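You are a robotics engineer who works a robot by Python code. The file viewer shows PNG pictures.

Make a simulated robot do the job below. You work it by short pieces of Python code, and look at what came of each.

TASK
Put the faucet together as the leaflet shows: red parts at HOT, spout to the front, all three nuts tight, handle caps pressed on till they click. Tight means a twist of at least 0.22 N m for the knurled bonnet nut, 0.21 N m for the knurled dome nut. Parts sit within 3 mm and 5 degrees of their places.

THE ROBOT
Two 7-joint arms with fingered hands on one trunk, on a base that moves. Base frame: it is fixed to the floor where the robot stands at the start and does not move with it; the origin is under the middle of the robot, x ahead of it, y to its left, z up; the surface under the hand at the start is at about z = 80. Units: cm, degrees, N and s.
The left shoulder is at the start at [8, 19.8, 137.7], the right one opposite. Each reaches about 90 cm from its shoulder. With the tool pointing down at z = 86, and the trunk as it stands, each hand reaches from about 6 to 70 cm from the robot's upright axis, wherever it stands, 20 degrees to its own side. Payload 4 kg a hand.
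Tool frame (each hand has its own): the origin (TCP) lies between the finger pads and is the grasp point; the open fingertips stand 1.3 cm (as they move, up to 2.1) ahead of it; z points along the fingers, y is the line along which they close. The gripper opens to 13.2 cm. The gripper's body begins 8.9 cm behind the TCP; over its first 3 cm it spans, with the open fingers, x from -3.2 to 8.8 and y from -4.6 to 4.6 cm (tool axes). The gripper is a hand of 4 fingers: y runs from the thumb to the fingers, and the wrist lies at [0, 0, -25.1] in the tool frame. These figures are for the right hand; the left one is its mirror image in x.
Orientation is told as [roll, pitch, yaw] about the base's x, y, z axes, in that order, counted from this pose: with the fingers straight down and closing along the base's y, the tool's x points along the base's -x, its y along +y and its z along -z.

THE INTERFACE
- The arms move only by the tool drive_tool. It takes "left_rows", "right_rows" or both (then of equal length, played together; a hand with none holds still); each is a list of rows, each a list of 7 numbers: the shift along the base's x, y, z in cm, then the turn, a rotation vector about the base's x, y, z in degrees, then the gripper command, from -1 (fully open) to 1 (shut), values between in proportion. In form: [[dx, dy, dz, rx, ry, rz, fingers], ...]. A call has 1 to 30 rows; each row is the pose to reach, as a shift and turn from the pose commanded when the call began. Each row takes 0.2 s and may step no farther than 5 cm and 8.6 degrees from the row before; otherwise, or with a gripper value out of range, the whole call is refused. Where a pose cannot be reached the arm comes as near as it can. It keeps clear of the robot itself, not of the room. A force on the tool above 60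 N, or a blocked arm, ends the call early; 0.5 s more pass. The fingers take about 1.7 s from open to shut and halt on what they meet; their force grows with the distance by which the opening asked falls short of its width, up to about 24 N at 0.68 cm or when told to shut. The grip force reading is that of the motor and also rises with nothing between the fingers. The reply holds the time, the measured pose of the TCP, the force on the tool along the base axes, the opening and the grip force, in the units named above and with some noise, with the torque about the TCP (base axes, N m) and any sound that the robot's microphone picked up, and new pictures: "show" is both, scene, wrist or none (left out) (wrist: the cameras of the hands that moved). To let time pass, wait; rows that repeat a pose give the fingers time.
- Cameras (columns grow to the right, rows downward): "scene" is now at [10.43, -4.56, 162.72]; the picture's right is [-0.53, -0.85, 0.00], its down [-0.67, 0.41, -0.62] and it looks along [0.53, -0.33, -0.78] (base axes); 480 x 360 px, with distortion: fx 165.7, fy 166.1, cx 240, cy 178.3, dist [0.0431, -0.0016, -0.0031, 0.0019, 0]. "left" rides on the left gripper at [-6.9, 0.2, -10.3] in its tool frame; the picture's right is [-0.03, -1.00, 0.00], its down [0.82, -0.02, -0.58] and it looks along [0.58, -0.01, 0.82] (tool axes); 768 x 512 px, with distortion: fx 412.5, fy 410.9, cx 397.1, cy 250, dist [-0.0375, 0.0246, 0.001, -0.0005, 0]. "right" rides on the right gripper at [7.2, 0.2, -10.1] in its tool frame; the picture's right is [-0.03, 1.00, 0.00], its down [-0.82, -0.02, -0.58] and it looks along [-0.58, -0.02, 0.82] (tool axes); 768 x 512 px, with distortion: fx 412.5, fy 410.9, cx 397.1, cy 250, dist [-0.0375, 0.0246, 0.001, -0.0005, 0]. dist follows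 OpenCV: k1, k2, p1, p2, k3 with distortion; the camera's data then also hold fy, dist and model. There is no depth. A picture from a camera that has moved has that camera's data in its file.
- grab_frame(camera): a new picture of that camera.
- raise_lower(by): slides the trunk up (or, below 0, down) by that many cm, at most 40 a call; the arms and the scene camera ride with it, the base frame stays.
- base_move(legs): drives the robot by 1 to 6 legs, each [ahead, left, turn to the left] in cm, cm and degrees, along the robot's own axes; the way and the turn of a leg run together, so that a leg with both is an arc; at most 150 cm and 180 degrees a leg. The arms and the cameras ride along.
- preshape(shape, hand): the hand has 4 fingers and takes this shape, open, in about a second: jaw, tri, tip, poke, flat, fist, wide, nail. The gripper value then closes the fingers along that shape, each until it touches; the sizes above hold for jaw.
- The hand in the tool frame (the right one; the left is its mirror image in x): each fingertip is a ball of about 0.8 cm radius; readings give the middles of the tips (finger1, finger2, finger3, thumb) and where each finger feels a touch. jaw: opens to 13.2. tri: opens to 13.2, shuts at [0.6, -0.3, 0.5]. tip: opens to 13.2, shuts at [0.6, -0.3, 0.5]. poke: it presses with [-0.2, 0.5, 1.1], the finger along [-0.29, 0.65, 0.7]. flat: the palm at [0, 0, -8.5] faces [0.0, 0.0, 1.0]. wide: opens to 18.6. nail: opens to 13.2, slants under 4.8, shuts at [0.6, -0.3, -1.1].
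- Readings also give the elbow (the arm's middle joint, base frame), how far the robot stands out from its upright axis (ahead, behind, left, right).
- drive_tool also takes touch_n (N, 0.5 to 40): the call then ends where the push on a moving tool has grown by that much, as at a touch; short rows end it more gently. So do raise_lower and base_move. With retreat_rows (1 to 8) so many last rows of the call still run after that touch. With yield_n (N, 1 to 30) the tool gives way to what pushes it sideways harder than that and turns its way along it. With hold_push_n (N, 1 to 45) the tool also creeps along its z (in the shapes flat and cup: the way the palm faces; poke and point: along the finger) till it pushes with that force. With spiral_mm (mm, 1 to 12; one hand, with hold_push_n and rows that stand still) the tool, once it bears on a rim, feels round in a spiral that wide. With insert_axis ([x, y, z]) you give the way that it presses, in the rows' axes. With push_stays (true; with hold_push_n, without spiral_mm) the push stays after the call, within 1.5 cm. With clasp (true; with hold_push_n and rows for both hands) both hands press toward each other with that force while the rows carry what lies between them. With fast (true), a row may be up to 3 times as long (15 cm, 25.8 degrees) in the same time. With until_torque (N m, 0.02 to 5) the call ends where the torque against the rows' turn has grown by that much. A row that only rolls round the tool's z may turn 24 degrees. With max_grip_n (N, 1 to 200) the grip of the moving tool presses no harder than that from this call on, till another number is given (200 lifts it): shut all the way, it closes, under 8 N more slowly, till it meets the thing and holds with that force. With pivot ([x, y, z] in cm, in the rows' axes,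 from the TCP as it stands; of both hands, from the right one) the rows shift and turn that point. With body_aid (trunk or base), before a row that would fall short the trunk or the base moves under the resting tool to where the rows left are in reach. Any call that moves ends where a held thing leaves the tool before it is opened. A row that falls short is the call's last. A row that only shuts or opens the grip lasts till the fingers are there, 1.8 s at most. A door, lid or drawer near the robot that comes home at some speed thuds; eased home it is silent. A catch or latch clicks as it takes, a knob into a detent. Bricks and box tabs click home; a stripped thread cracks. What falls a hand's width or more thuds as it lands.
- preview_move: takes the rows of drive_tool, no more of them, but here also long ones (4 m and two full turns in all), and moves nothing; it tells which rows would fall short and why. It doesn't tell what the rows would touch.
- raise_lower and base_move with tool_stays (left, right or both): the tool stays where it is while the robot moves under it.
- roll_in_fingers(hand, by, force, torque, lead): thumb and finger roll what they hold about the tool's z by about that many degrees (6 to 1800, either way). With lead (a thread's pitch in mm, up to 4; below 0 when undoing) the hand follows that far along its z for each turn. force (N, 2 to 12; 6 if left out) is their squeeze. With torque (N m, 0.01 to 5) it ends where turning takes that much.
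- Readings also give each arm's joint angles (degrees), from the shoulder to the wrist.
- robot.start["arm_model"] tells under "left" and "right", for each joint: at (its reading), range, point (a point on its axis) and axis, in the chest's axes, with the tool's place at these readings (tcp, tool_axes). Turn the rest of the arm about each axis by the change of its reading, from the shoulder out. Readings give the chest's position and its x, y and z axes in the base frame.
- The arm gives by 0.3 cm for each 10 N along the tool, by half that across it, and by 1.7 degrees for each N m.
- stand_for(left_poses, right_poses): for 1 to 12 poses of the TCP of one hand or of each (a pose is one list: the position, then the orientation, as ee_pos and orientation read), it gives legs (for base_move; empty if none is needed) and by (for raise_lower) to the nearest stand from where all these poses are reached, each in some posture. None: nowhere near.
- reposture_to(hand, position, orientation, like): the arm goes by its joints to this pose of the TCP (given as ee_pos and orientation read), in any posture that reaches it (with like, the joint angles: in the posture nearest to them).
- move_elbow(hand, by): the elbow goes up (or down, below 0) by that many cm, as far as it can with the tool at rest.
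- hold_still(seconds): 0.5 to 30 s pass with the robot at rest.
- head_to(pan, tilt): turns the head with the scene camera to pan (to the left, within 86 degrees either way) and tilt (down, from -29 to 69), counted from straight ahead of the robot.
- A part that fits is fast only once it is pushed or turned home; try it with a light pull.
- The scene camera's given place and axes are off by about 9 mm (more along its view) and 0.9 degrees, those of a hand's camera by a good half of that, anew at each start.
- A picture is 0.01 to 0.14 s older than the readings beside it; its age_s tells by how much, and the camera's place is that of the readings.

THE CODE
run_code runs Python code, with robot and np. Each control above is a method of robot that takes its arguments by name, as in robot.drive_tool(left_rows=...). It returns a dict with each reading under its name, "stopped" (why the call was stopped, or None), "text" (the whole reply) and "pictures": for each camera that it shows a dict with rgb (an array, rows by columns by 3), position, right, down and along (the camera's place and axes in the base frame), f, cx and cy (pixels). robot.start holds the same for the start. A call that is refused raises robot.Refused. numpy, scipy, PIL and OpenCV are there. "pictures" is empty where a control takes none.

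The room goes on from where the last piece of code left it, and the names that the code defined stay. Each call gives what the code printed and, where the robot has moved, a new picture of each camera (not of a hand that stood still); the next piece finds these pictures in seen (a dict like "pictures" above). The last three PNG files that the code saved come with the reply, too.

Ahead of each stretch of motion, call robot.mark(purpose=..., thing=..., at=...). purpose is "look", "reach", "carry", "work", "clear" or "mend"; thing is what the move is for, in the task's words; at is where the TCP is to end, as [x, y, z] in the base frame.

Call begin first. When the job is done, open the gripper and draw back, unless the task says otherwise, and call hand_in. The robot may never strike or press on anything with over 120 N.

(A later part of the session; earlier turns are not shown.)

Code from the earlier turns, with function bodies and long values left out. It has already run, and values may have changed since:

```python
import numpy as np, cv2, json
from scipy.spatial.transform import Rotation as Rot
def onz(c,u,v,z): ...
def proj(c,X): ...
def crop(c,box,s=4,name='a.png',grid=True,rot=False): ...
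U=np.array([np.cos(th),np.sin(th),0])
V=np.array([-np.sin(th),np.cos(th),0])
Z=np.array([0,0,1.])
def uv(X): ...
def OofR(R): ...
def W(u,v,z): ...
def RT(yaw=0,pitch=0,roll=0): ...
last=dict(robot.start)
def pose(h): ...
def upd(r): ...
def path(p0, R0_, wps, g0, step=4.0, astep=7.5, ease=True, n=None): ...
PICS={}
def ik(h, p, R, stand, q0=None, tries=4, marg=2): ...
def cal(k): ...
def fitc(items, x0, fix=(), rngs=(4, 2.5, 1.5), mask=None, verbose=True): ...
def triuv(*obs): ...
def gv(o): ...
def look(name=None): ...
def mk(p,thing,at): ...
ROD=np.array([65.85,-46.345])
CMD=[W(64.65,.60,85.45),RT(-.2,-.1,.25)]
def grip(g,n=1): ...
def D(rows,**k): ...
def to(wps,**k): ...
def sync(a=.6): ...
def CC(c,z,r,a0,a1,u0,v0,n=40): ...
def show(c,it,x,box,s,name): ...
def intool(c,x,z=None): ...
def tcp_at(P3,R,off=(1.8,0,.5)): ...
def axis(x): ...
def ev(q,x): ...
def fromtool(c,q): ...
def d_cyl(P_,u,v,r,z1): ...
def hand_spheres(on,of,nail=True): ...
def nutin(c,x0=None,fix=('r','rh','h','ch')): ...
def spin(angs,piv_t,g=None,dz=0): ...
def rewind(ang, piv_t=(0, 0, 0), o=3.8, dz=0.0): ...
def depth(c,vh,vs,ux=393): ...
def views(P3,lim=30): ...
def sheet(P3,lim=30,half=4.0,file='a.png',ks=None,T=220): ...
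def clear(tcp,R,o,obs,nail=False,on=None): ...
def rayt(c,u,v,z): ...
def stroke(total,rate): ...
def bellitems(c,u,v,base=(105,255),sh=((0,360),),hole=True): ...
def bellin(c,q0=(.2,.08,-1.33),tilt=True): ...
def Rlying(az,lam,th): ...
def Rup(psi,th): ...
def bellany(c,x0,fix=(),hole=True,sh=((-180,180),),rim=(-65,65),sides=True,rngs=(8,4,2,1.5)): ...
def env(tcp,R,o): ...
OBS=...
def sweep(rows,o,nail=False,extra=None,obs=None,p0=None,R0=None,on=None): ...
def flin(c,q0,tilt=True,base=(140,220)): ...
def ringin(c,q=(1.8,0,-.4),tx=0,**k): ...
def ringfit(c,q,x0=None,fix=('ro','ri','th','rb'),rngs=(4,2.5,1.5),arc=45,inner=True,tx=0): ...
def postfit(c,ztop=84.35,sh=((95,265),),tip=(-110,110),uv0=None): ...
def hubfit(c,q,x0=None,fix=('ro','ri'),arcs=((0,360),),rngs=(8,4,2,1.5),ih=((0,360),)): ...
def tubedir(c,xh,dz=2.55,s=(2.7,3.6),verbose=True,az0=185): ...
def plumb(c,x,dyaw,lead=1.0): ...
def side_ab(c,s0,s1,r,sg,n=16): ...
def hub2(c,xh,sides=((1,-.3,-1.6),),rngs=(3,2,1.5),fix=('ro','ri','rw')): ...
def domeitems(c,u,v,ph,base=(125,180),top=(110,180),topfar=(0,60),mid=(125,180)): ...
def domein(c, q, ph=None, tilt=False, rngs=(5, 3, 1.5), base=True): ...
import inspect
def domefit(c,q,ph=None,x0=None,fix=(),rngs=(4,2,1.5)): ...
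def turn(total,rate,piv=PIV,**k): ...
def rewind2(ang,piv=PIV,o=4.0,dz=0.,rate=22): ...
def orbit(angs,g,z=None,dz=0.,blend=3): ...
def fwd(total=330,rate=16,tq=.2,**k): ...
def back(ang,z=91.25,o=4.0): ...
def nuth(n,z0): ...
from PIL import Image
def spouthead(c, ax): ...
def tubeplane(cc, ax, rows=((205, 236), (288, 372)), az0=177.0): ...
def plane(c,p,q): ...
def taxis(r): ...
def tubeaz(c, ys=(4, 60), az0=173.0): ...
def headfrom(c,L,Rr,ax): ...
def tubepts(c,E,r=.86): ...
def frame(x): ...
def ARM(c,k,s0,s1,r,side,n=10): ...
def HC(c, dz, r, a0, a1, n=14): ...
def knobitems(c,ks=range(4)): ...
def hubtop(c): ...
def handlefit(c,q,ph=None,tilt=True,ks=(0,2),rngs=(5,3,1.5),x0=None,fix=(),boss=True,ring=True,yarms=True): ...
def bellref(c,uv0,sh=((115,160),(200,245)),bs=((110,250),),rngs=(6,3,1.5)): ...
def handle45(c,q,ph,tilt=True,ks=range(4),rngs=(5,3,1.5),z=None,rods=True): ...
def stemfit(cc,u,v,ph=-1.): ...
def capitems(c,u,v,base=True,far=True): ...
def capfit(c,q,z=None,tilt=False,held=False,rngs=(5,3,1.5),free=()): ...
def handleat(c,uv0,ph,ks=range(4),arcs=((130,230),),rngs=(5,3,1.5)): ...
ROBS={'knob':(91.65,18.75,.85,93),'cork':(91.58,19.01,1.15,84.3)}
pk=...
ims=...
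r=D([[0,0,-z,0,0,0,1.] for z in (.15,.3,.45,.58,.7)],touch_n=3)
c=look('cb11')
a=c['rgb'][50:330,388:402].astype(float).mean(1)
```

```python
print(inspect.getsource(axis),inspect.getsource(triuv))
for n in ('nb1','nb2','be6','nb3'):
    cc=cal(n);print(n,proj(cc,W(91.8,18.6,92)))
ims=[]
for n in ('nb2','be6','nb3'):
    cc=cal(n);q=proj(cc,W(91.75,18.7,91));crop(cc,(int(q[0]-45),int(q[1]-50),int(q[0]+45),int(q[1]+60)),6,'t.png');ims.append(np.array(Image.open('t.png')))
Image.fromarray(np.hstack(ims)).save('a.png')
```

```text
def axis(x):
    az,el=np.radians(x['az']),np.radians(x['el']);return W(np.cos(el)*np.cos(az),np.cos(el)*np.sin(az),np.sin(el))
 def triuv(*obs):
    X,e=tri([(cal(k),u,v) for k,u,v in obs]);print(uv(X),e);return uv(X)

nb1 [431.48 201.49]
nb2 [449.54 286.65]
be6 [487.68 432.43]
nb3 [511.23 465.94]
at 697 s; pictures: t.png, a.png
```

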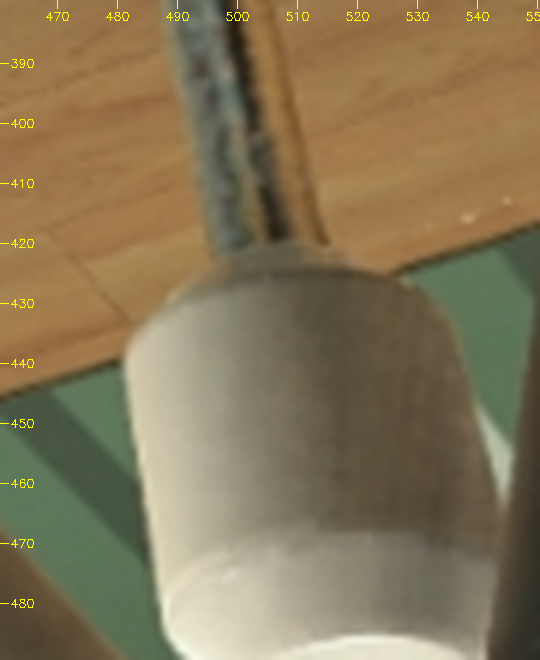

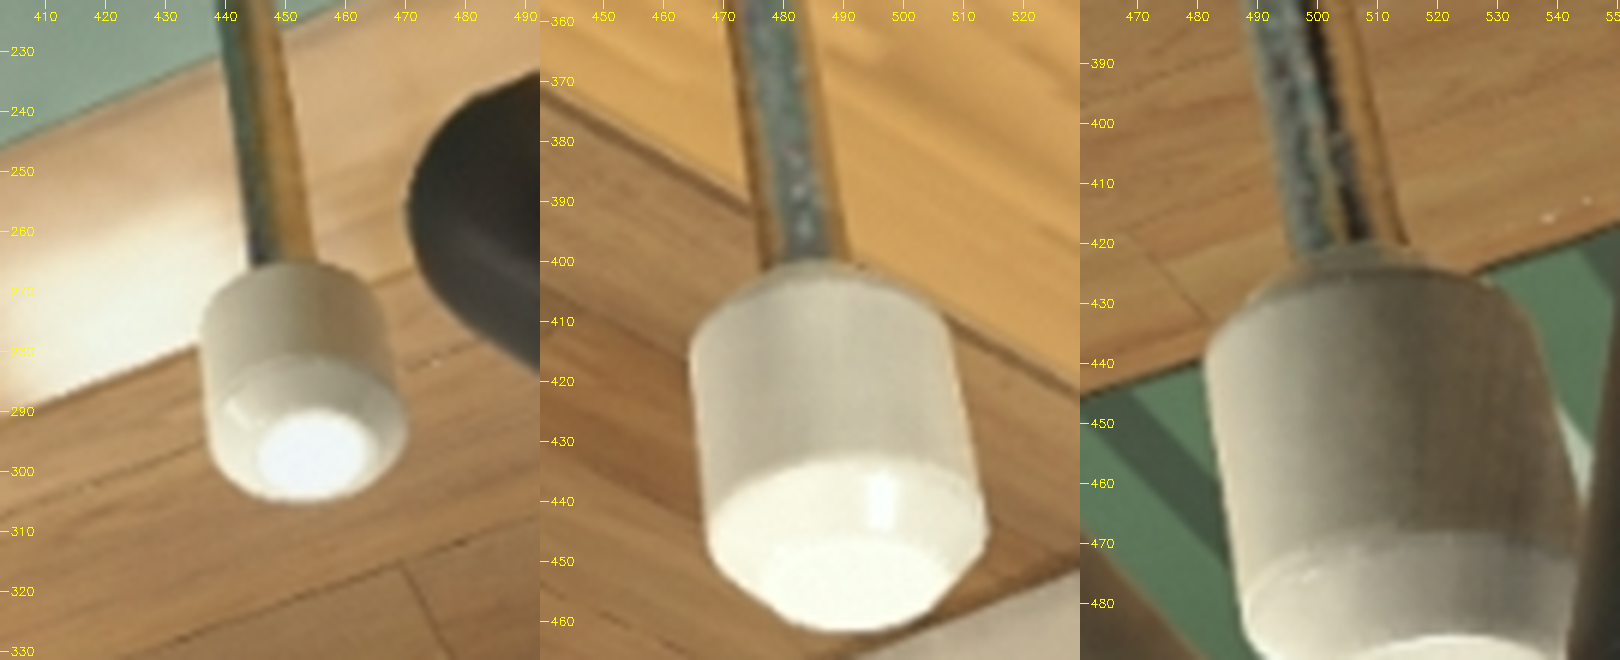

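```python
def rax(x): n=W(-x.get('a',0),-x.get('b',0),1);return n/np.linalg.norm(n)
def RC_(c,s,r,a0,a1,n=20):
    def fn(x):
        a=rax(x);o=W(x['u'],x['v'],x['z'])+a*ev(s,x);e=c['position']-o;e-=a*(e@a);e/=np.linalg.norm(e);f=np.cross(a,e);t=np.radians(np.linspace(a0,a1,n))
        return o+ev(r,x)*(np.outer(np.cos(t),e)+np.outer(np.sin(t),f))
    return (c,fn)
def RS_(c,s0,s1,r,side,n=16):
    def fn(x):
        a=rax(x);o=W(x['u'],x['v'],x['z']);e=c['position']-o;e-=a*(e@a);L=np.linalg.norm(e);e/=L;f=np.cross(a,e);rr=ev(r,x);k=rr/L
        return o+np.outer(np.linspace(ev(s0,x),ev(s1,x),n),a)+rr*(k*e+side*np.sqrt(1-k*k)*f)
    return (c,fn)
def roditems(c,shaft=(-2.6,-7),top=True):
    it=[RC_(c,0,'rk',-60,60),RC_(c,'-hk','rk',-70,70)]+[RS_(c,-.15,-1.0,'rk',s,8) for s in (1,-1)]
    if top: it+=[RC_(c,'ht','rt',-70,70)]
    if shaft: it+=[RS_(c,*shaft,'rs',s) for s in (1,-1)]
    return it
X=triuv(('nb2',454.5,297.5),('be6',491,453.5),('cb5',555,405))
RM=dict(rk=.8,hk=1.2,ht=.35,rt=.48,rs=.27)
it=roditems(cal('nb2'))+roditems(cal('be6'))+roditems(cal('nb3'),top=False)+roditems(cal('cb5'),shaft=None)[:1]
xr=fitc(it,dict(u=X[0],v=X[1],z=X[2]-.35,a=0,b=.03,**RM),rngs=(6,4,2,1.5))
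cc=it[0][0];q=proj(cc,W(91.75,18.7,90));show(cc,it,xr,(int(q[0]-50),int(q[1]-90),int(q[0]+50),int(q[1]+70)),6,'a.png')
print('at cork top',xr['u']+xr['a']*(xr['z']-84.3),xr['v']+xr['b']*(xr['z']-84.3))
```

```text
[92.   18.73 92.67] [array([0.6, 0.1]), array([-1.5,  0.9]), array([ 1.5, -1.2])]
{'u': 91.887, 'v': 18.715, 'z': 92.407, 'a': -0.036, 'b': 0.027, 'rk': 0.786, 'hk': 1.149, 'ht': 0.23, 'rt': 0.39, 'rs': 0.282} n 264 med 0.25
at cork top 91.5959551218256 18.93495928182875
at 697 s; pictures: a.png
```

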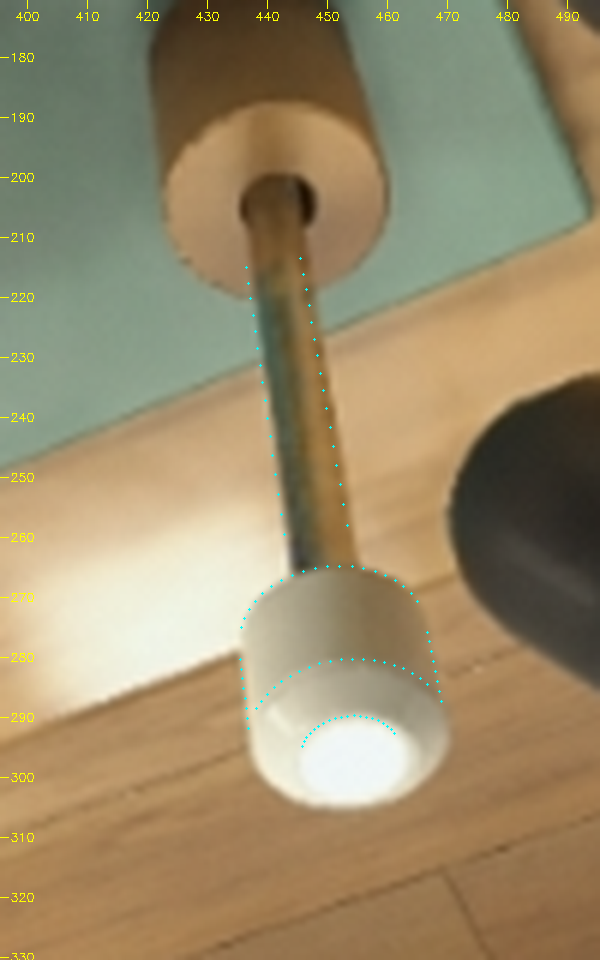

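```python
RM.update({k:xr[k] for k in RM});RM.update(ht=.33,rt=.46)
OBS['hb']=(59.93,-56.43,1.25,91.6)
KN=np.array([91.86,18.72]);R1=RT(170);T1=tcp_at((KN[0],KN[1],93.9),R1,(1.8,0,0));print(T1,np.hypot(T1[0]-33.3,T1[1]+4.9),last['chest position']);g=gv(2.9)
print([round(float(ik('right',W(T1[0],T1[1],90.9),R1,(14.64,5.77,38.1,ch),q0=[20,50,0,30,150,110,-100],tries=8)[0]),2) for ch in (136,135,134,133,132)])
p0=CMD[0].copy();rows=[[0,0,0,0,0,0,g],[0,0,1.0,0,0,0,g]]
more=path(p0+[0,0,1.0],CMD[1],[(W(59.2,-57.2,92.8),RT(44),g),(W(66,-48,93.6),RT(52),g),(W(71,-30,92),RT(72),g),(W(77,-10,91.5),RT(104),g),(W(85,9,93.5),RT(145),g),(W(*T1)+[0,0,.3],RT(168),g),(W(*T1),R1,g)],g,step=4.2,astep=8)
rows+=[[*map(float,np.array(m[:3])+[0,0,1.0]),*m[3:]] for m in more]
print(len(rows),robot.preview_move(right_rows=rows)['text']);print(sweep(rows,2.9,nail=True,obs={**OBS,**ROBS,'arms':(60.4,-36.05,3.4,90.25)}))
```

```text
[90.09 19.03 93.9 ] 61.624430387504205 [16.04, 0.18, 133.89]
[0.23, 0.04, 0.0, 0.0, 0.0]
25 every row is in reach
right fingertips at the last pose, as now bent (base frame): [[92.5, -13.8, 95.0], [88.8, -13.0, 95.0], [90.4, -10.2, 94.9], [93.1, -12.7, 94.9]]
{'knob': (1.33, 22), 'nut': (2.18, 4), 'hb': (0.18, 0)}
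at 699 s; pictures: scene
```

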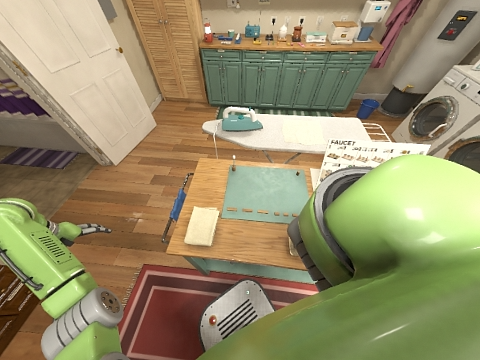

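```python
mk('reach','lift rod',W(T1[0],T1[1],91.05))
r=D(rows);print(r['right_fingertips'],r['chest position'])
c=look('ro1');crop(c,(320,50,470,230),6,'a.png')
```

```text
t=705.6 right uvz=[89.99 19.19 93.77] o=[  0.1  -0.3 170. ] F=[-0.09 -0.35  0.  ] T=[0.01, -0.02, 0.0] open=2.85 gf=0.1 stop=None
   read-cmd [-0.1   0.16 -0.13] [ 0.1 -0.3  0. ] J [15.0, 55.3, 11.8, 25.9, 142.5, 114.0, -94.6]
[[1.86, 2.17, -1.05], [-1.72, 2.3, -1.12], [-1.84, -2.28, -1.08], [1.9, -2.35, -1.15]] [16.49, 0.49, 133.85]
at 706 s; pictures: scene, right, a.png
```

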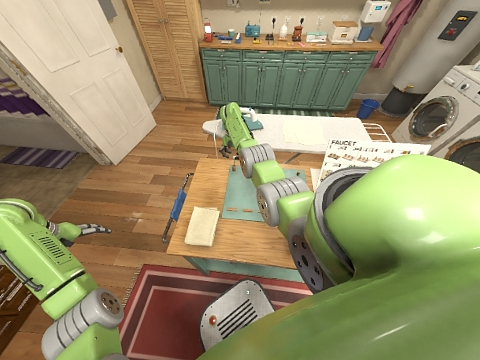

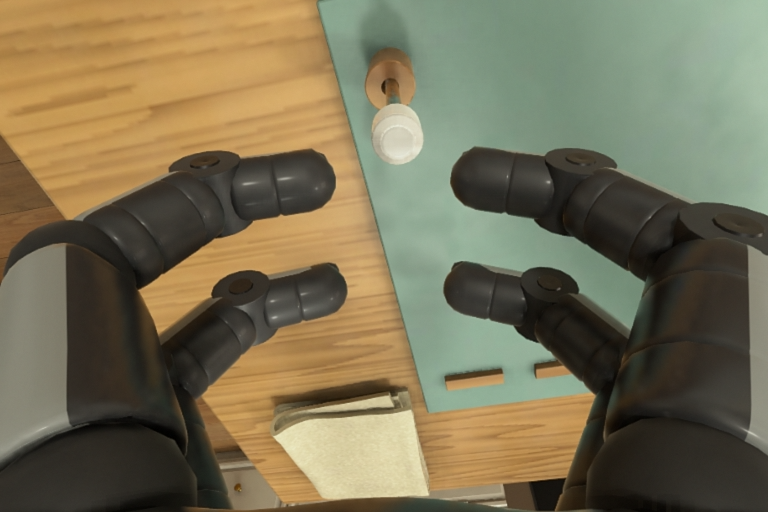

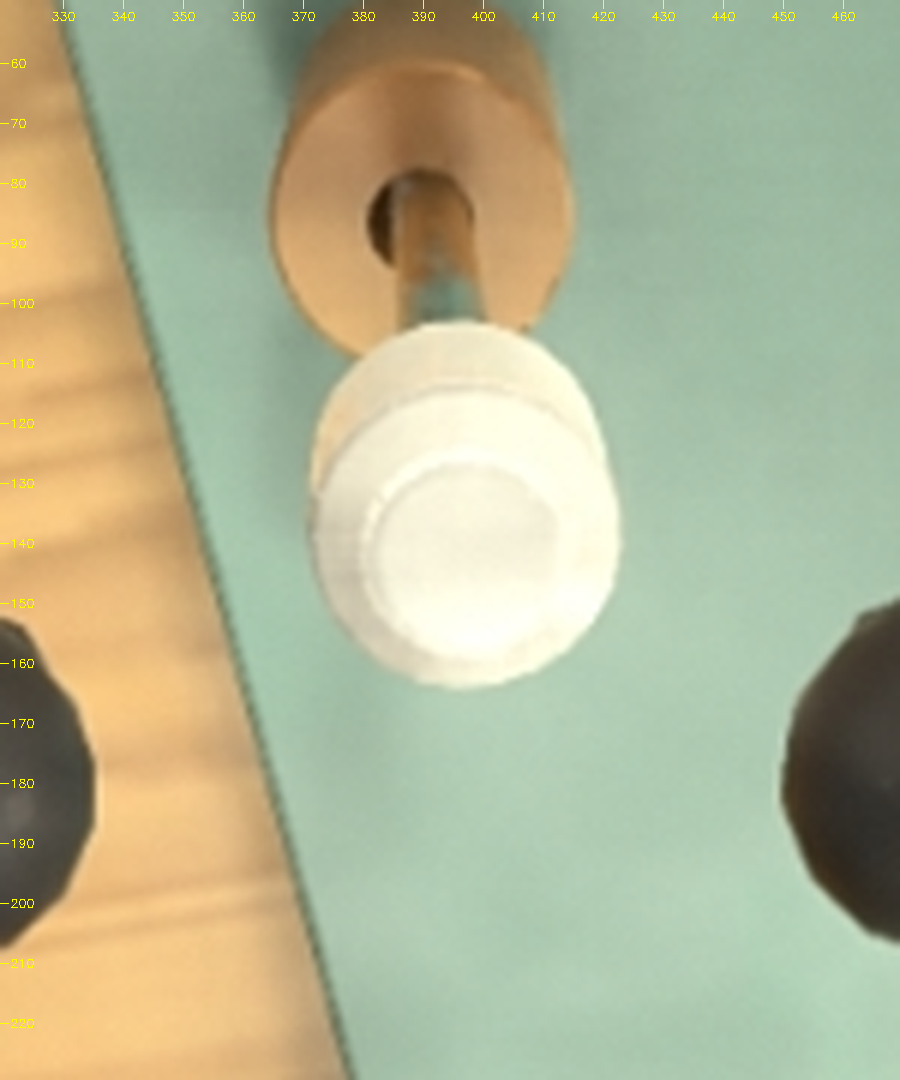

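```python
def rodfit(c,q,a=0,b=0,z=None,shaft=(-3.5,-7.5),held=False,rngs=(4,2.5,1.5),fixab=False):
    P=fromtool(c,q)
    it=[RC_(c,0,'rk',-60,60),RC_(c,'-hk','rk',-60,60),RC_(c,0,'rk',125,235)]+([] if held else [RC_(c,0,'rk',85,120),RC_(c,0,'rk',240,275)])
    if shaft: it+=[RS_(c,*shaft,'rs',s) for s in (1,-1)]
    x=fitc(it,dict(u=P[0],v=P[1],z=P[2] if z is None else z,a=a,b=b,**RM),fix=tuple(RM)+(() if z is None else ('z',))+(('a','b') if fixab else ()),rngs=rngs,verbose=False)
    nt=c['ctcp'][1].T@rax(x);print({k:round(x[k],3) for k in 'uvzab'},'shoulder in tool',intool(c,x),'tilt',np.degrees(np.arctan2(-nt[:2],-nt[2])))
    return x,it
q=rayt(c,397,139,c['ctcp'][0][2]-92.41)
x,it=rodfit(c,q,-.036,.027,shaft=(-4.5,-7.5),fixab=True);x,it=rodfit(c,q,-.036,.027,z=92.41,shaft=(-4.5,-7.5));show(c,it,x,(340,55,450,175),8,'a.png')
q=intool(c,x);d=uv(c['ctcp'][1]@(np.array([q[0]-1.82,q[1]-.0,0])));print(d)
rows=[[*map(float,W(d[0],d[1],-z)),0,0,0,g] for z in (.3,.9,1.5,2.1,2.5,2.72)]
print(robot.preview_move(right_rows=rows)['text'])
```

```text
{'u': 91.957, 'v': 18.926, 'z': 92.634, 'a': -0.036, 'b': 0.027} shoulder in tool [2.   0.09 1.31] tilt [-2.08 -1.16]
{'u': 91.836, 'v': 18.922, 'z': 92.41, 'a': 0.033, 'b': 0.031} shoulder in tool [1.89 0.12 1.53] tilt [ 1.79 -2.09]
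[ 0.05 -0.13 -0.  ]
every row is in reach
right fingertips at the last pose, as now bent (base frame): [[91.6, -15.5, 92.2], [88.5, -13.8, 92.2], [90.7, -9.8, 92.2], [93.9, -11.6, 92.2]]
at 706 s; pictures: scene, a.png
```

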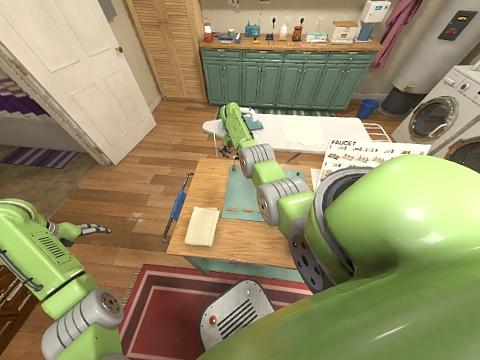

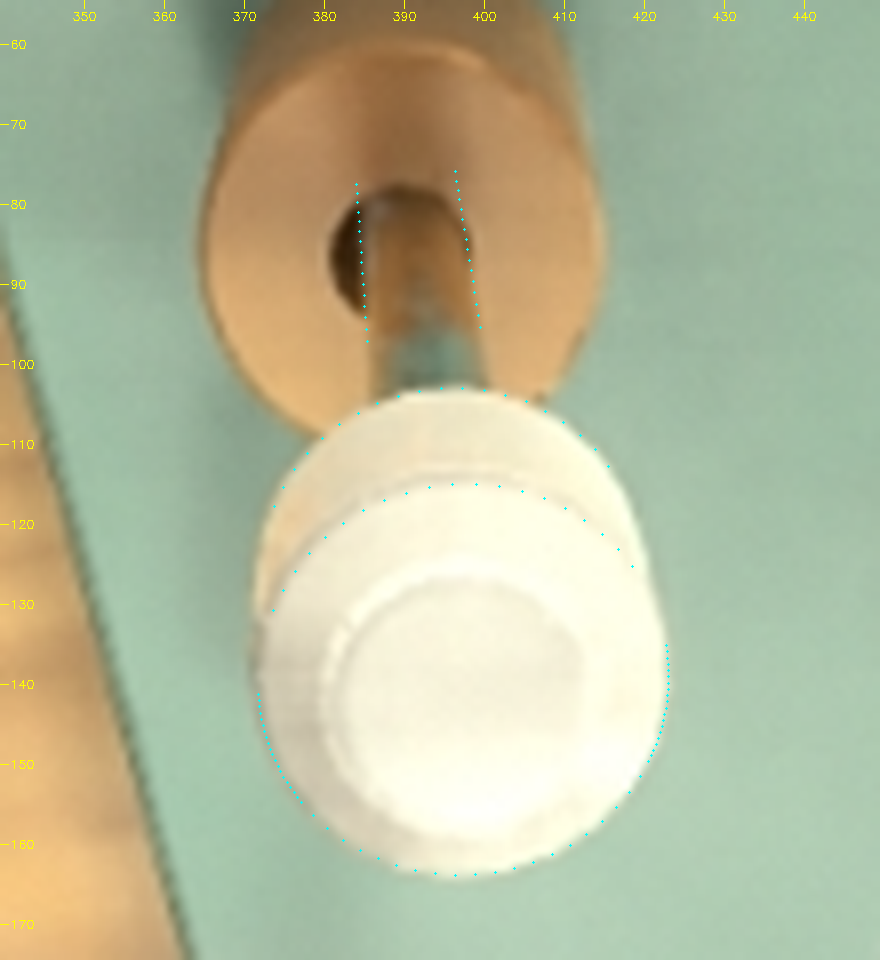

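```python
rows=[[*map(float,W(.08,-.12,-z)),0,0,0,g] for z in (.3,.9,1.5,2.1,2.5,2.75)]
r=D(rows,touch_n=2.5);print(r['right_fingertips'])
c=look('ro2');crop(c,(320,50,470,230),6,'a.png')
```

```text
t=707.9 right uvz=[90.21 18.95 91.06] o=[  0.1  -0.2 169.9] F=[ 0.49 -0.78 -0.3 ] T=[-0.02, -0.02, 0.01] open=2.85 gf=0.1 stop=None
   read-cmd [ 0.05  0.04 -0.09] [ 0.1 -0.2 -0.1] J [15.2, 58.0, 5.8, 24.7, 145.8, 107.4, -91.4]
[[1.86, 2.17, -1.05], [-1.72, 2.3, -1.12], [-1.84, -2.28, -1.08], [1.9, -2.35, -1.15]]
at 708 s; pictures: scene, right, a.png
```

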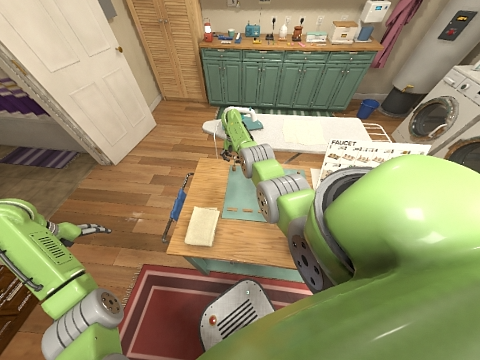

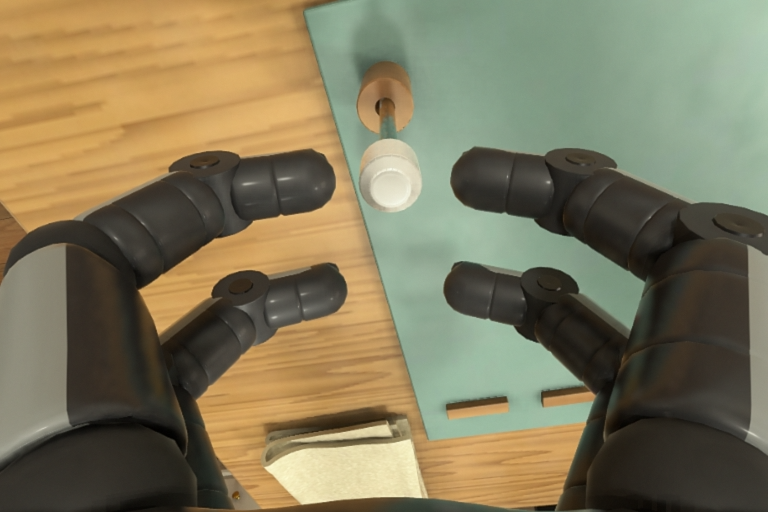

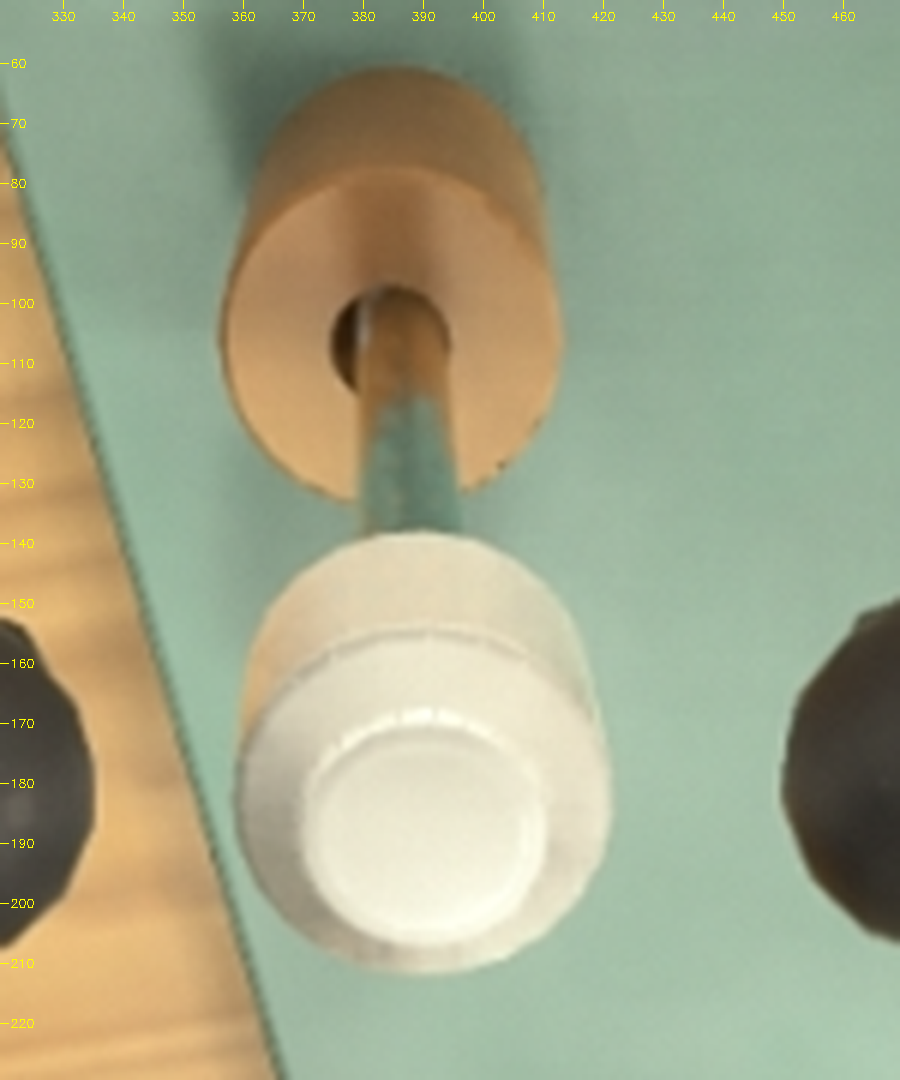

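```python
x,it=rodfit(c,rayt(c,390,183,-1.35),-.036,.027,shaft=(-4,-7.3),fixab=True)
x,it=rodfit(c,rayt(c,390,183,-1.35),-.036,.027,z=92.41,shaft=(-4,-7.3),fixab=True)
q=intool(c,x)
if abs(q[0]-1.84)<.15 and abs(q[1])<.15:
    r=D(grip(1,7),max_grip_n=6);print(r['right_fingertips'])
    c=look('ro3');x,it=rodfit(c,(1.82,0,-1.35),-.02,.02,shaft=(-4,-7.3),held=True);show(c,it,x,(320,50,470,230),6,'a.png')
```

```text
{'u': 91.97, 'v': 18.854, 'z': 92.489, 'a': -0.036, 'b': 0.027} shoulder in tool [ 1.84 -0.1  -1.4 ] tilt [-2.15 -1.2 ]
{'u': 91.928, 'v': 18.865, 'z': 92.41, 'a': -0.036, 'b': 0.027} shoulder in tool [ 1.8  -0.1  -1.32] tilt [-2.15 -1.2 ]
t=710.1 right uvz=[90.21 18.95 91.07] o=[  0.1  -0.2 169.9] F=[ 0.17 -0.47  0.4 ] T=[0.01, 0.0, -0.01] open=0.6 gf=5.7 stop=None
   read-cmd [ 0.05  0.04 -0.08] [ 0.1 -0.2 -0.1] J [15.2, 58.0, 5.8, 24.6, 145.9, 107.4, -91.4]
    right_touch: [[1.76, 0.88, -1.14], -, -, [1.81, -0.83, -1.19]]
[[1.82, 1.27, -1.1], [-1.78, 0.65, -1.12], [-1.81, -0.55, -1.18], [1.79, -1.41, -1.12]]
{'u': 91.839, 'v': 18.828, 'z': 92.34, 'a': 0.023, 'b': 0.026} shoulder in tool [ 1.72 -0.05 -1.24] tilt [ 1.22 -1.7 ]
at 710 s; pictures: scene, right, a.png
```

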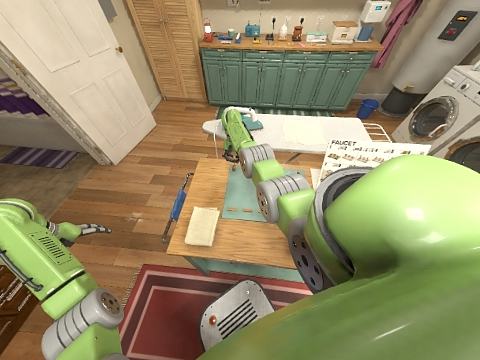

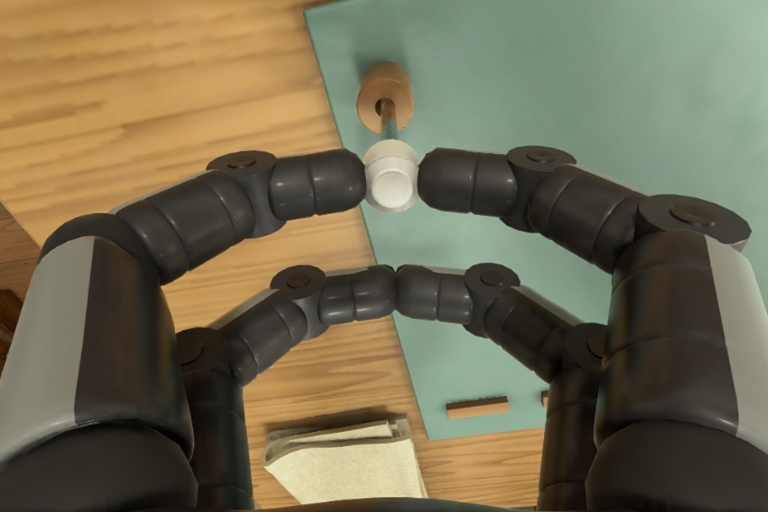

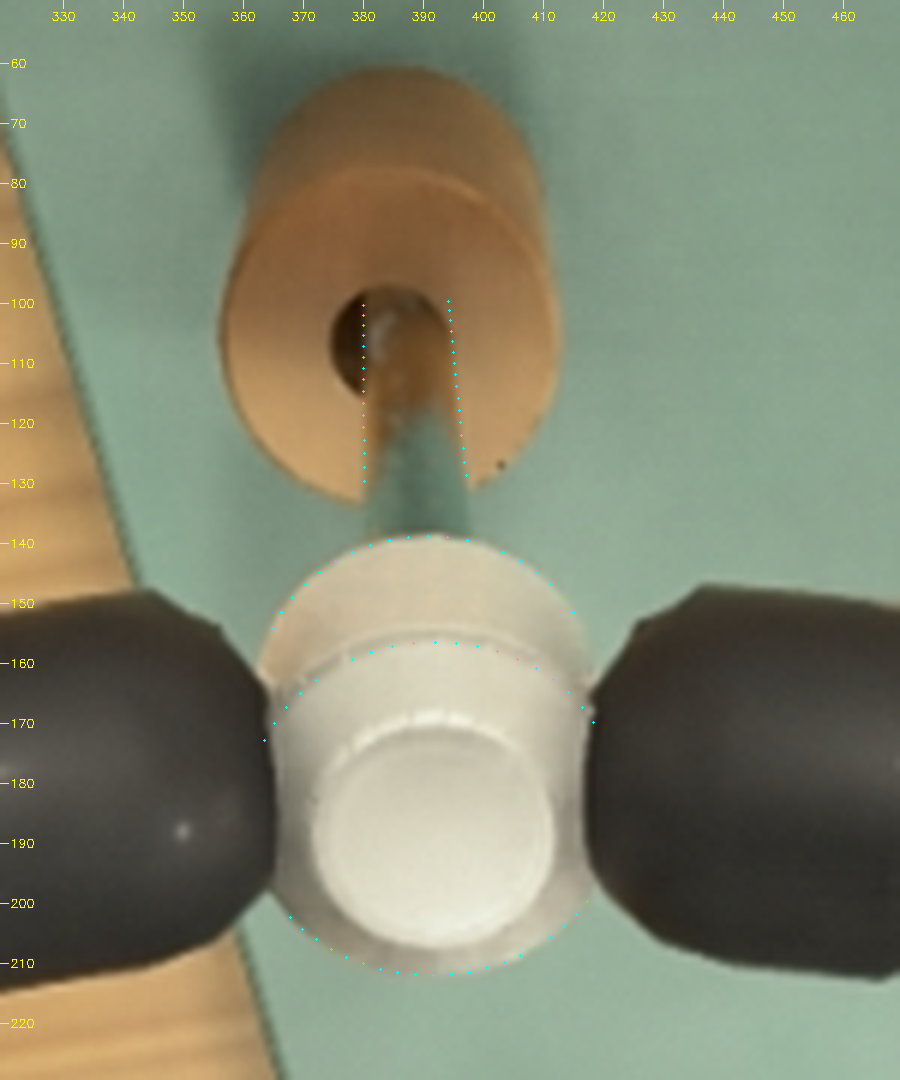

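```python
mk('carry','lift rod',W(66.8,-44.8,92.7))
r=upd(robot.raise_lower(by=5.5));sync(1);print(r['stopped'],uv(pose('right')[0]),r['chest position'],r['right_joint angles'],r.get('right_touch'),r['right_finger_force'],r['right_wrist_force'])
c=look('ro4');crop(c,(330,30,460,225),6,'a.png')
```

```text
None [90.11 19.03 96.6 ] [16.36, 0.39, 139.28] [15.2, 57.3, 6.9, 24.9, 145.4, 108.3, -91.8] [[1.83, 0.73, -1.12], None, None, [1.72, -0.84, -1.09]] 5.4 [0.2, -0.5, -0.3]
at 711 s; pictures: scene, right, left, a.png
```

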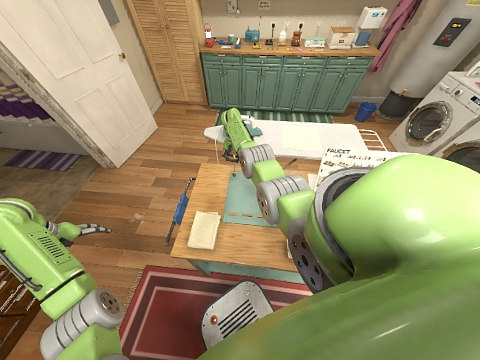

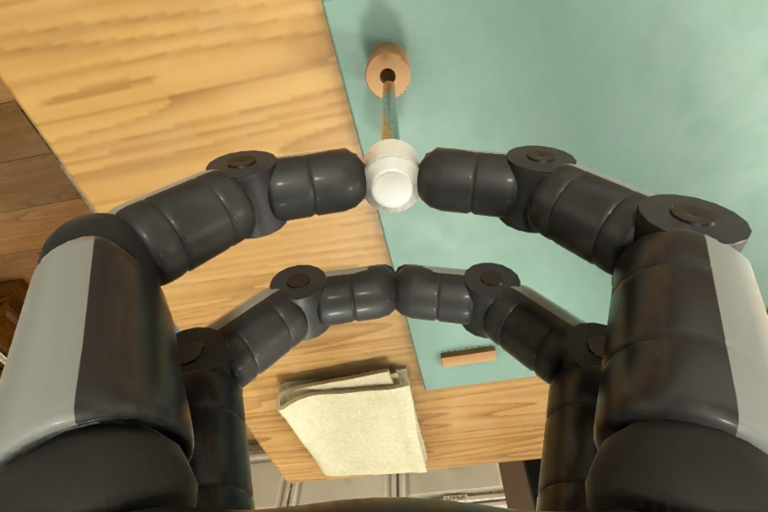

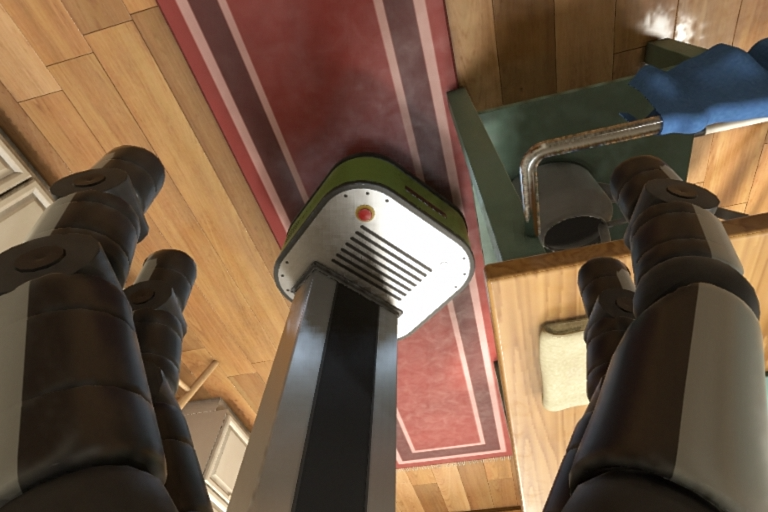

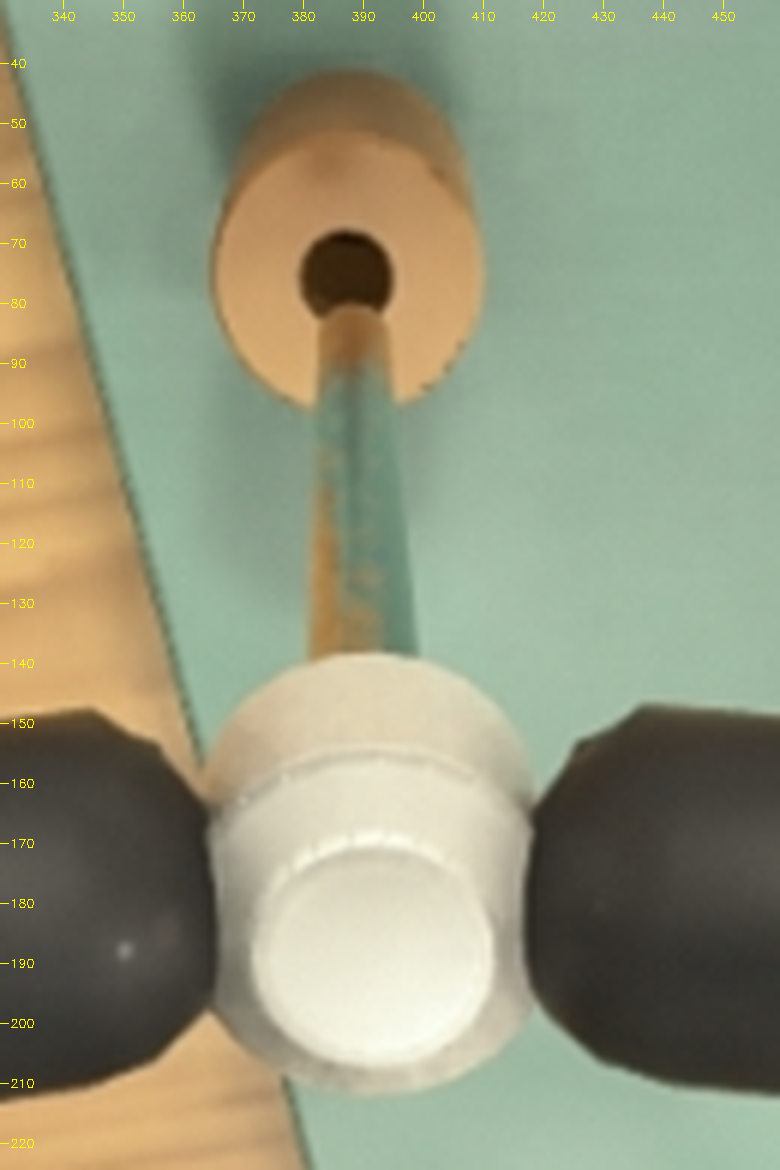

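```python
c3=cal('ro3');zc=c3['ctcp'][0][2]-84.3
itc=[CC(c3,'z',1.15,100,260,91.6,19.0),CC(c3,'z',.4,120,240,91.6,19.0),CC(c3,80.88,1.15,130,230,91.6,19.0)]
P=uv(onz(c3,384.5,106.5,84.3));xc=fitc(itc,dict(u=P[0],v=P[1],z=84.3),rngs=(3,2,1.5));print('hole in tool',intool(c3,xc),'at 84.3',rayt(c3,384.5,106.5,zc))
for z in (9.2,9.7,10.2,10.7): print(z,rayt(c,388.3,85.8,z))
print('knob',rayt(c,391.5,183.5,-1.35))
```

```text
{'u': 91.618, 'v': 19.217, 'z': 84.437} n 108 med 0.23
hole in tool [ 1.46 -0.39  6.66] at 84.3 [ 1.43 -0.4   6.8 ]
9.2 [ 1.7  -0.26  9.2 ]
9.7 [ 1.58 -0.27  9.7 ]
10.2 [ 1.46 -0.28 10.2 ]
10.7 [ 1.34 -0.28 10.7 ]
knob [ 1.83 -0.05 -1.35]
at 711 s; pictures: none, as the robot has not moved
```

```python
tipT=np.array([1.44,-.28,10.25]);knT=np.array([1.83,-.05,-1.35]);dT=(tipT-knT)/np.linalg.norm(tipT-knT)
def plumbR(yaw,dT):
    R=RT(yaw);dw=R@dT;ax=np.cross(dw,-Z);return Rot.from_rotvec(ax/np.linalg.norm(ax)*np.arcsin(np.linalg.norm(ax))).as_matrix()@R
R1=plumbR(5,dT);T1=tcp_at((ROD[0],ROD[1],87.1),R1,tipT);print(T1,OofR(R1),ROD)
rows=to([((86,8,96.6),plumbR(140,dT)),((79,-8,96.3),plumbR(100,dT)),((73.5,-24,96.6),plumbR(58,dT)),((70.5,-39,97.6),plumbR(20,dT)),((T1[0]+.4,T1[1]+.8,97.9),R1),(T1,R1)],step=3.4,astep=7.5)
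RODX=(np.array([knT+(tipT-knT)*t for t in np.linspace(0,1,12)]),[.8]+[.3]*11)
OBS.pop('knob',None)
print(len(rows),robot.preview_move(right_rows=rows)['text']);print(sweep(rows,0,nail=True,on=1.2,extra=RODX,obs={**OBS,'cork':ROBS['cork'],'arms':(60.4,-36.05,3.4,90.25)}))
```

```text
[ 67.62 -46.11  97.3 ] [  1.14   1.93 -14.78] [ 65.85 -46.34]
24 every row is in reach
right fingertips at the last pose, as now bent (base frame): [[46.6, -64.7, 98.5], [49.9, -66.3, 98.4], [49.6, -67.4, 98.4], [45.9, -67.3, 98.4]]
{'rodh': (1.0, 23), 'cork': (1.79, 0)}
at 711 s; pictures: scene
```

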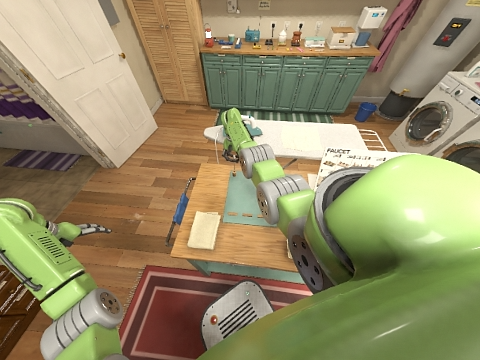

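```python
mk('carry','lift rod',W(T1[0],T1[1],92.7))
r=D(rows);print(r['right_fingertips'])
c=look('ro5');crop(c,(330,30,460,225),6,'a.png')
```

```text
t=712.8 right uvz=[86.56  9.56 96.67] o=[  0.8   2.  144.4] F=[-0.78 -0.49  0.2 ] T=[-0.02, 0.0, -0.02] open=0.02 gf=5.3 stop=stopped in row 6 (right hand): the held thing left the tool; the commanded pose is now the measured one
   read-cmd [0. 0. 0.] [0. 0. 0.] J [22.0, 27.2, 31.1, 44.9, 131.9, 128.4, -84.9]
    stopped in row 6 (right hand): the held thing left the tool; the commanded pose is now the measured one
[[1.81, 0.71, -1.02], [-1.82, 0.71, -1.04], [-1.79, -0.55, -0.98], [1.81, -0.7, -1.05]]
at 713 s; pictures: scene, right, a.png
```

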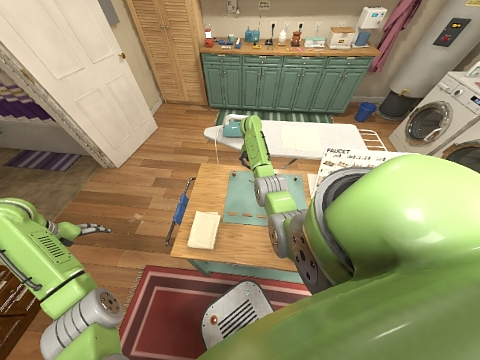

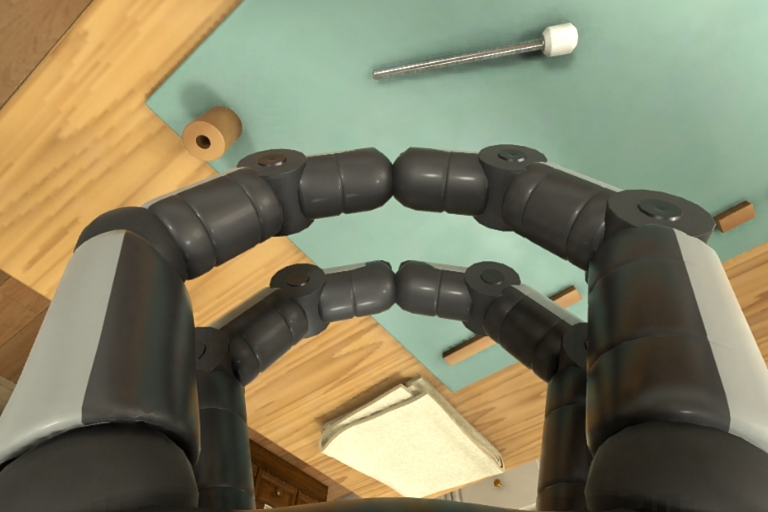

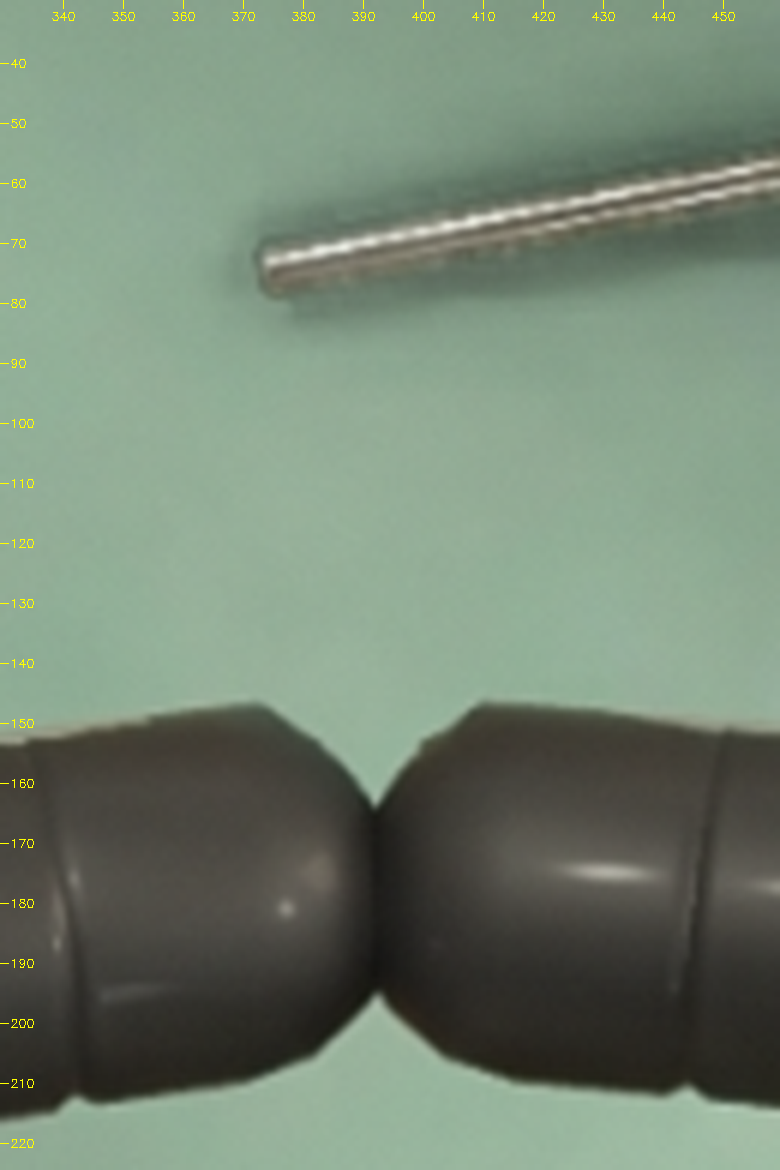

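```python
tip=uv(onz(c,373,73.5,81.16));top=uv(onz(c,577,38,81.7));print(tip,top,np.linalg.norm(tip-top),np.degrees(np.arctan2(*(top-tip)[1::-1])))
crop(c,(360,10,590,100),5,'a.png')
def Rh(al,tilt=0):
    # hand level, wrist toward azimuth (90-al) from the TCP, camera side up
    z=-W(np.sin(np.radians(al)),np.cos(np.radians(al)),0);x=Z.copy();y=np.cross(z,x);R=np.c_[x,y,z]
    return Rot.from_rotvec(y*np.radians(tilt)).as_matrix()@R
def segd(P,a,b):
    a,b=np.array(a,float),np.array(b,float);t=np.clip((P-a)@(b-a)/((b-a)@(b-a)),0,1);return np.linalg.norm(P-a-t[:,None]*(b-a),axis=1)
def clearH(T,R,o=0.):
    S,rad=hand_spheres(o,o,True)
    box=np.array([(x,y,z) for x in (-3.2,0,4,8.8) for y in (-4.6,0,4.6) for z in (-8.9,-10,-11,-12,-14)]+[(0,0,-16),(0,0,-19),(0,0,-22),(0,0,-25.1)])
    S=np.r_[S,box];rad=np.r_[rad,np.zeros(len(box)-4),4.8,4.8,5,5.3]
    P=(W(*T)+S@R.T)@np.c_[U,V,Z];d={}
    for nm,(u,v) in (('H',(60.35,-36.05)),('C',(59.93,-56.43))):
        d[nm+'bell']=(d_cyl(P,u,v,2.6,87.8)-rad).min();d[nm+'hub']=(d_cyl(P,u,v,1.25,91.6)-rad).min()
        d[nm+'arm']=(np.minimum(segd(P,(u-2.85,v,89.65),(u+2.85,v,89.65)),segd(P,(u,v-2.85,89.65),(u,v+2.85,89.65)))-.62-rad).min()
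    d['post']=(d_cyl(P,60.1,-46.2,1.6,92.1)-rad).min();d['holder']=(d_cyl(P,65.85,-46.35,.9,85.8)-rad).min()
    dn=-(P[:,0]-78.62-(P[:,1]+27.2)*.034)*.866+(P[:,2]-80.76)*.5;dv=P[:,1]+27.2
    d['leaf']=(np.where((dn>0)&(dv>0),np.hypot(dn,dv),np.maximum(dn,dv))-rad).min()
    return {k:round(float(v),2) for k,v in d.items() if v<3.5}
for al in (15,20,25,30,35):
    R=Rh(al);T=tcp_at((65.85,-46.35,82.45),R,(-7.35,0,-.55));print(al,T,clearH(T,R),clearH(T,R,1.6))
    print('   ik',[(ch,np.round(ik('right',W(*T),R,(14.64,5.77,38.1,ch),q0=[50,20,20,50,60,120,0],tries=8)[1]),round(float(ik('right',W(*T),R,(14.64,5.77,38.1,ch),q0=[50,20,20,50,60,120,0],tries=8)[0]),2)) for ch in (126,)])
```

```text
[88.44  9.64 81.16] [83.13 -1.   81.7 ] 11.908005177131862 -116.52286525772898
15 [ 65.71 -46.88  89.8 ] {'Hbell': 0.4, 'Hhub': 1.74, 'Harm': 0.05, 'post': 1.37, 'holder': 1.38} {'Hbell': 0.2, 'Hhub': 1.54, 'Harm': 0.05, 'post': 0.81, 'holder': 1.52}
   ik [(126, array([ 62.,   6.,  22.,  57.,  60.,  97., -25.]), 0.0)]
20 [ 65.66 -46.87  89.8 ] {'Hbell': 0.89, 'Hhub': 2.24, 'Harm': 0.86, 'post': 1.61, 'holder': 1.38} {'Hbell': 0.62, 'Hhub': 1.96, 'Harm': 0.86, 'post': 1.11, 'holder': 1.52}
   ik [(126, array([ 62.,  11.,  21.,  51.,  57., 104., -26.]), 0.0)]
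25 [ 65.62 -46.85  89.8 ] {'Hbell': 1.31, 'Hhub': 2.66, 'Harm': 1.52, 'post': 1.85, 'holder': 1.38, 'leaf': 2.07} {'Hbell': 0.96, 'Hhub': 2.3, 'Harm': 1.37, 'post': 1.42, 'holder': 1.52, 'leaf': 2.07}
   ik [(126, array([ 62.,  18.,  18.,  45.,  54., 111., -27.]), 0.0)]
30 [ 65.57 -46.83  89.8 ] {'Hbell': 1.65, 'Hhub': 3.0, 'Harm': 1.97, 'post': 2.1, 'holder': 1.38, 'leaf': 0.14} {'Hbell': 1.21, 'Hhub': 2.55, 'Harm': 1.71, 'post': 1.74, 'holder': 1.52, 'leaf': 0.14}
   ik [(126, array([ 62.,  24.,  17.,  37.,  51., 118., -27.]), 0.0)]
35 [ 65.53 -46.8   89.8 ] {'Hbell': 1.91, 'Hhub': 3.25, 'Harm': 2.38, 'post': 2.35, 'holder': 1.38, 'leaf': -1.75} {'Hbell': 1.38, 'Hhub': 2.72, 'Harm': 2.06, 'post': 2.06, 'holder': 1.52, 'leaf': -1.75}
   ik [(126, array([ 62.,  49., -24.,  50.,  49., 125., -29.]), 0.0)]
at 713 s; pictures: a.png
```

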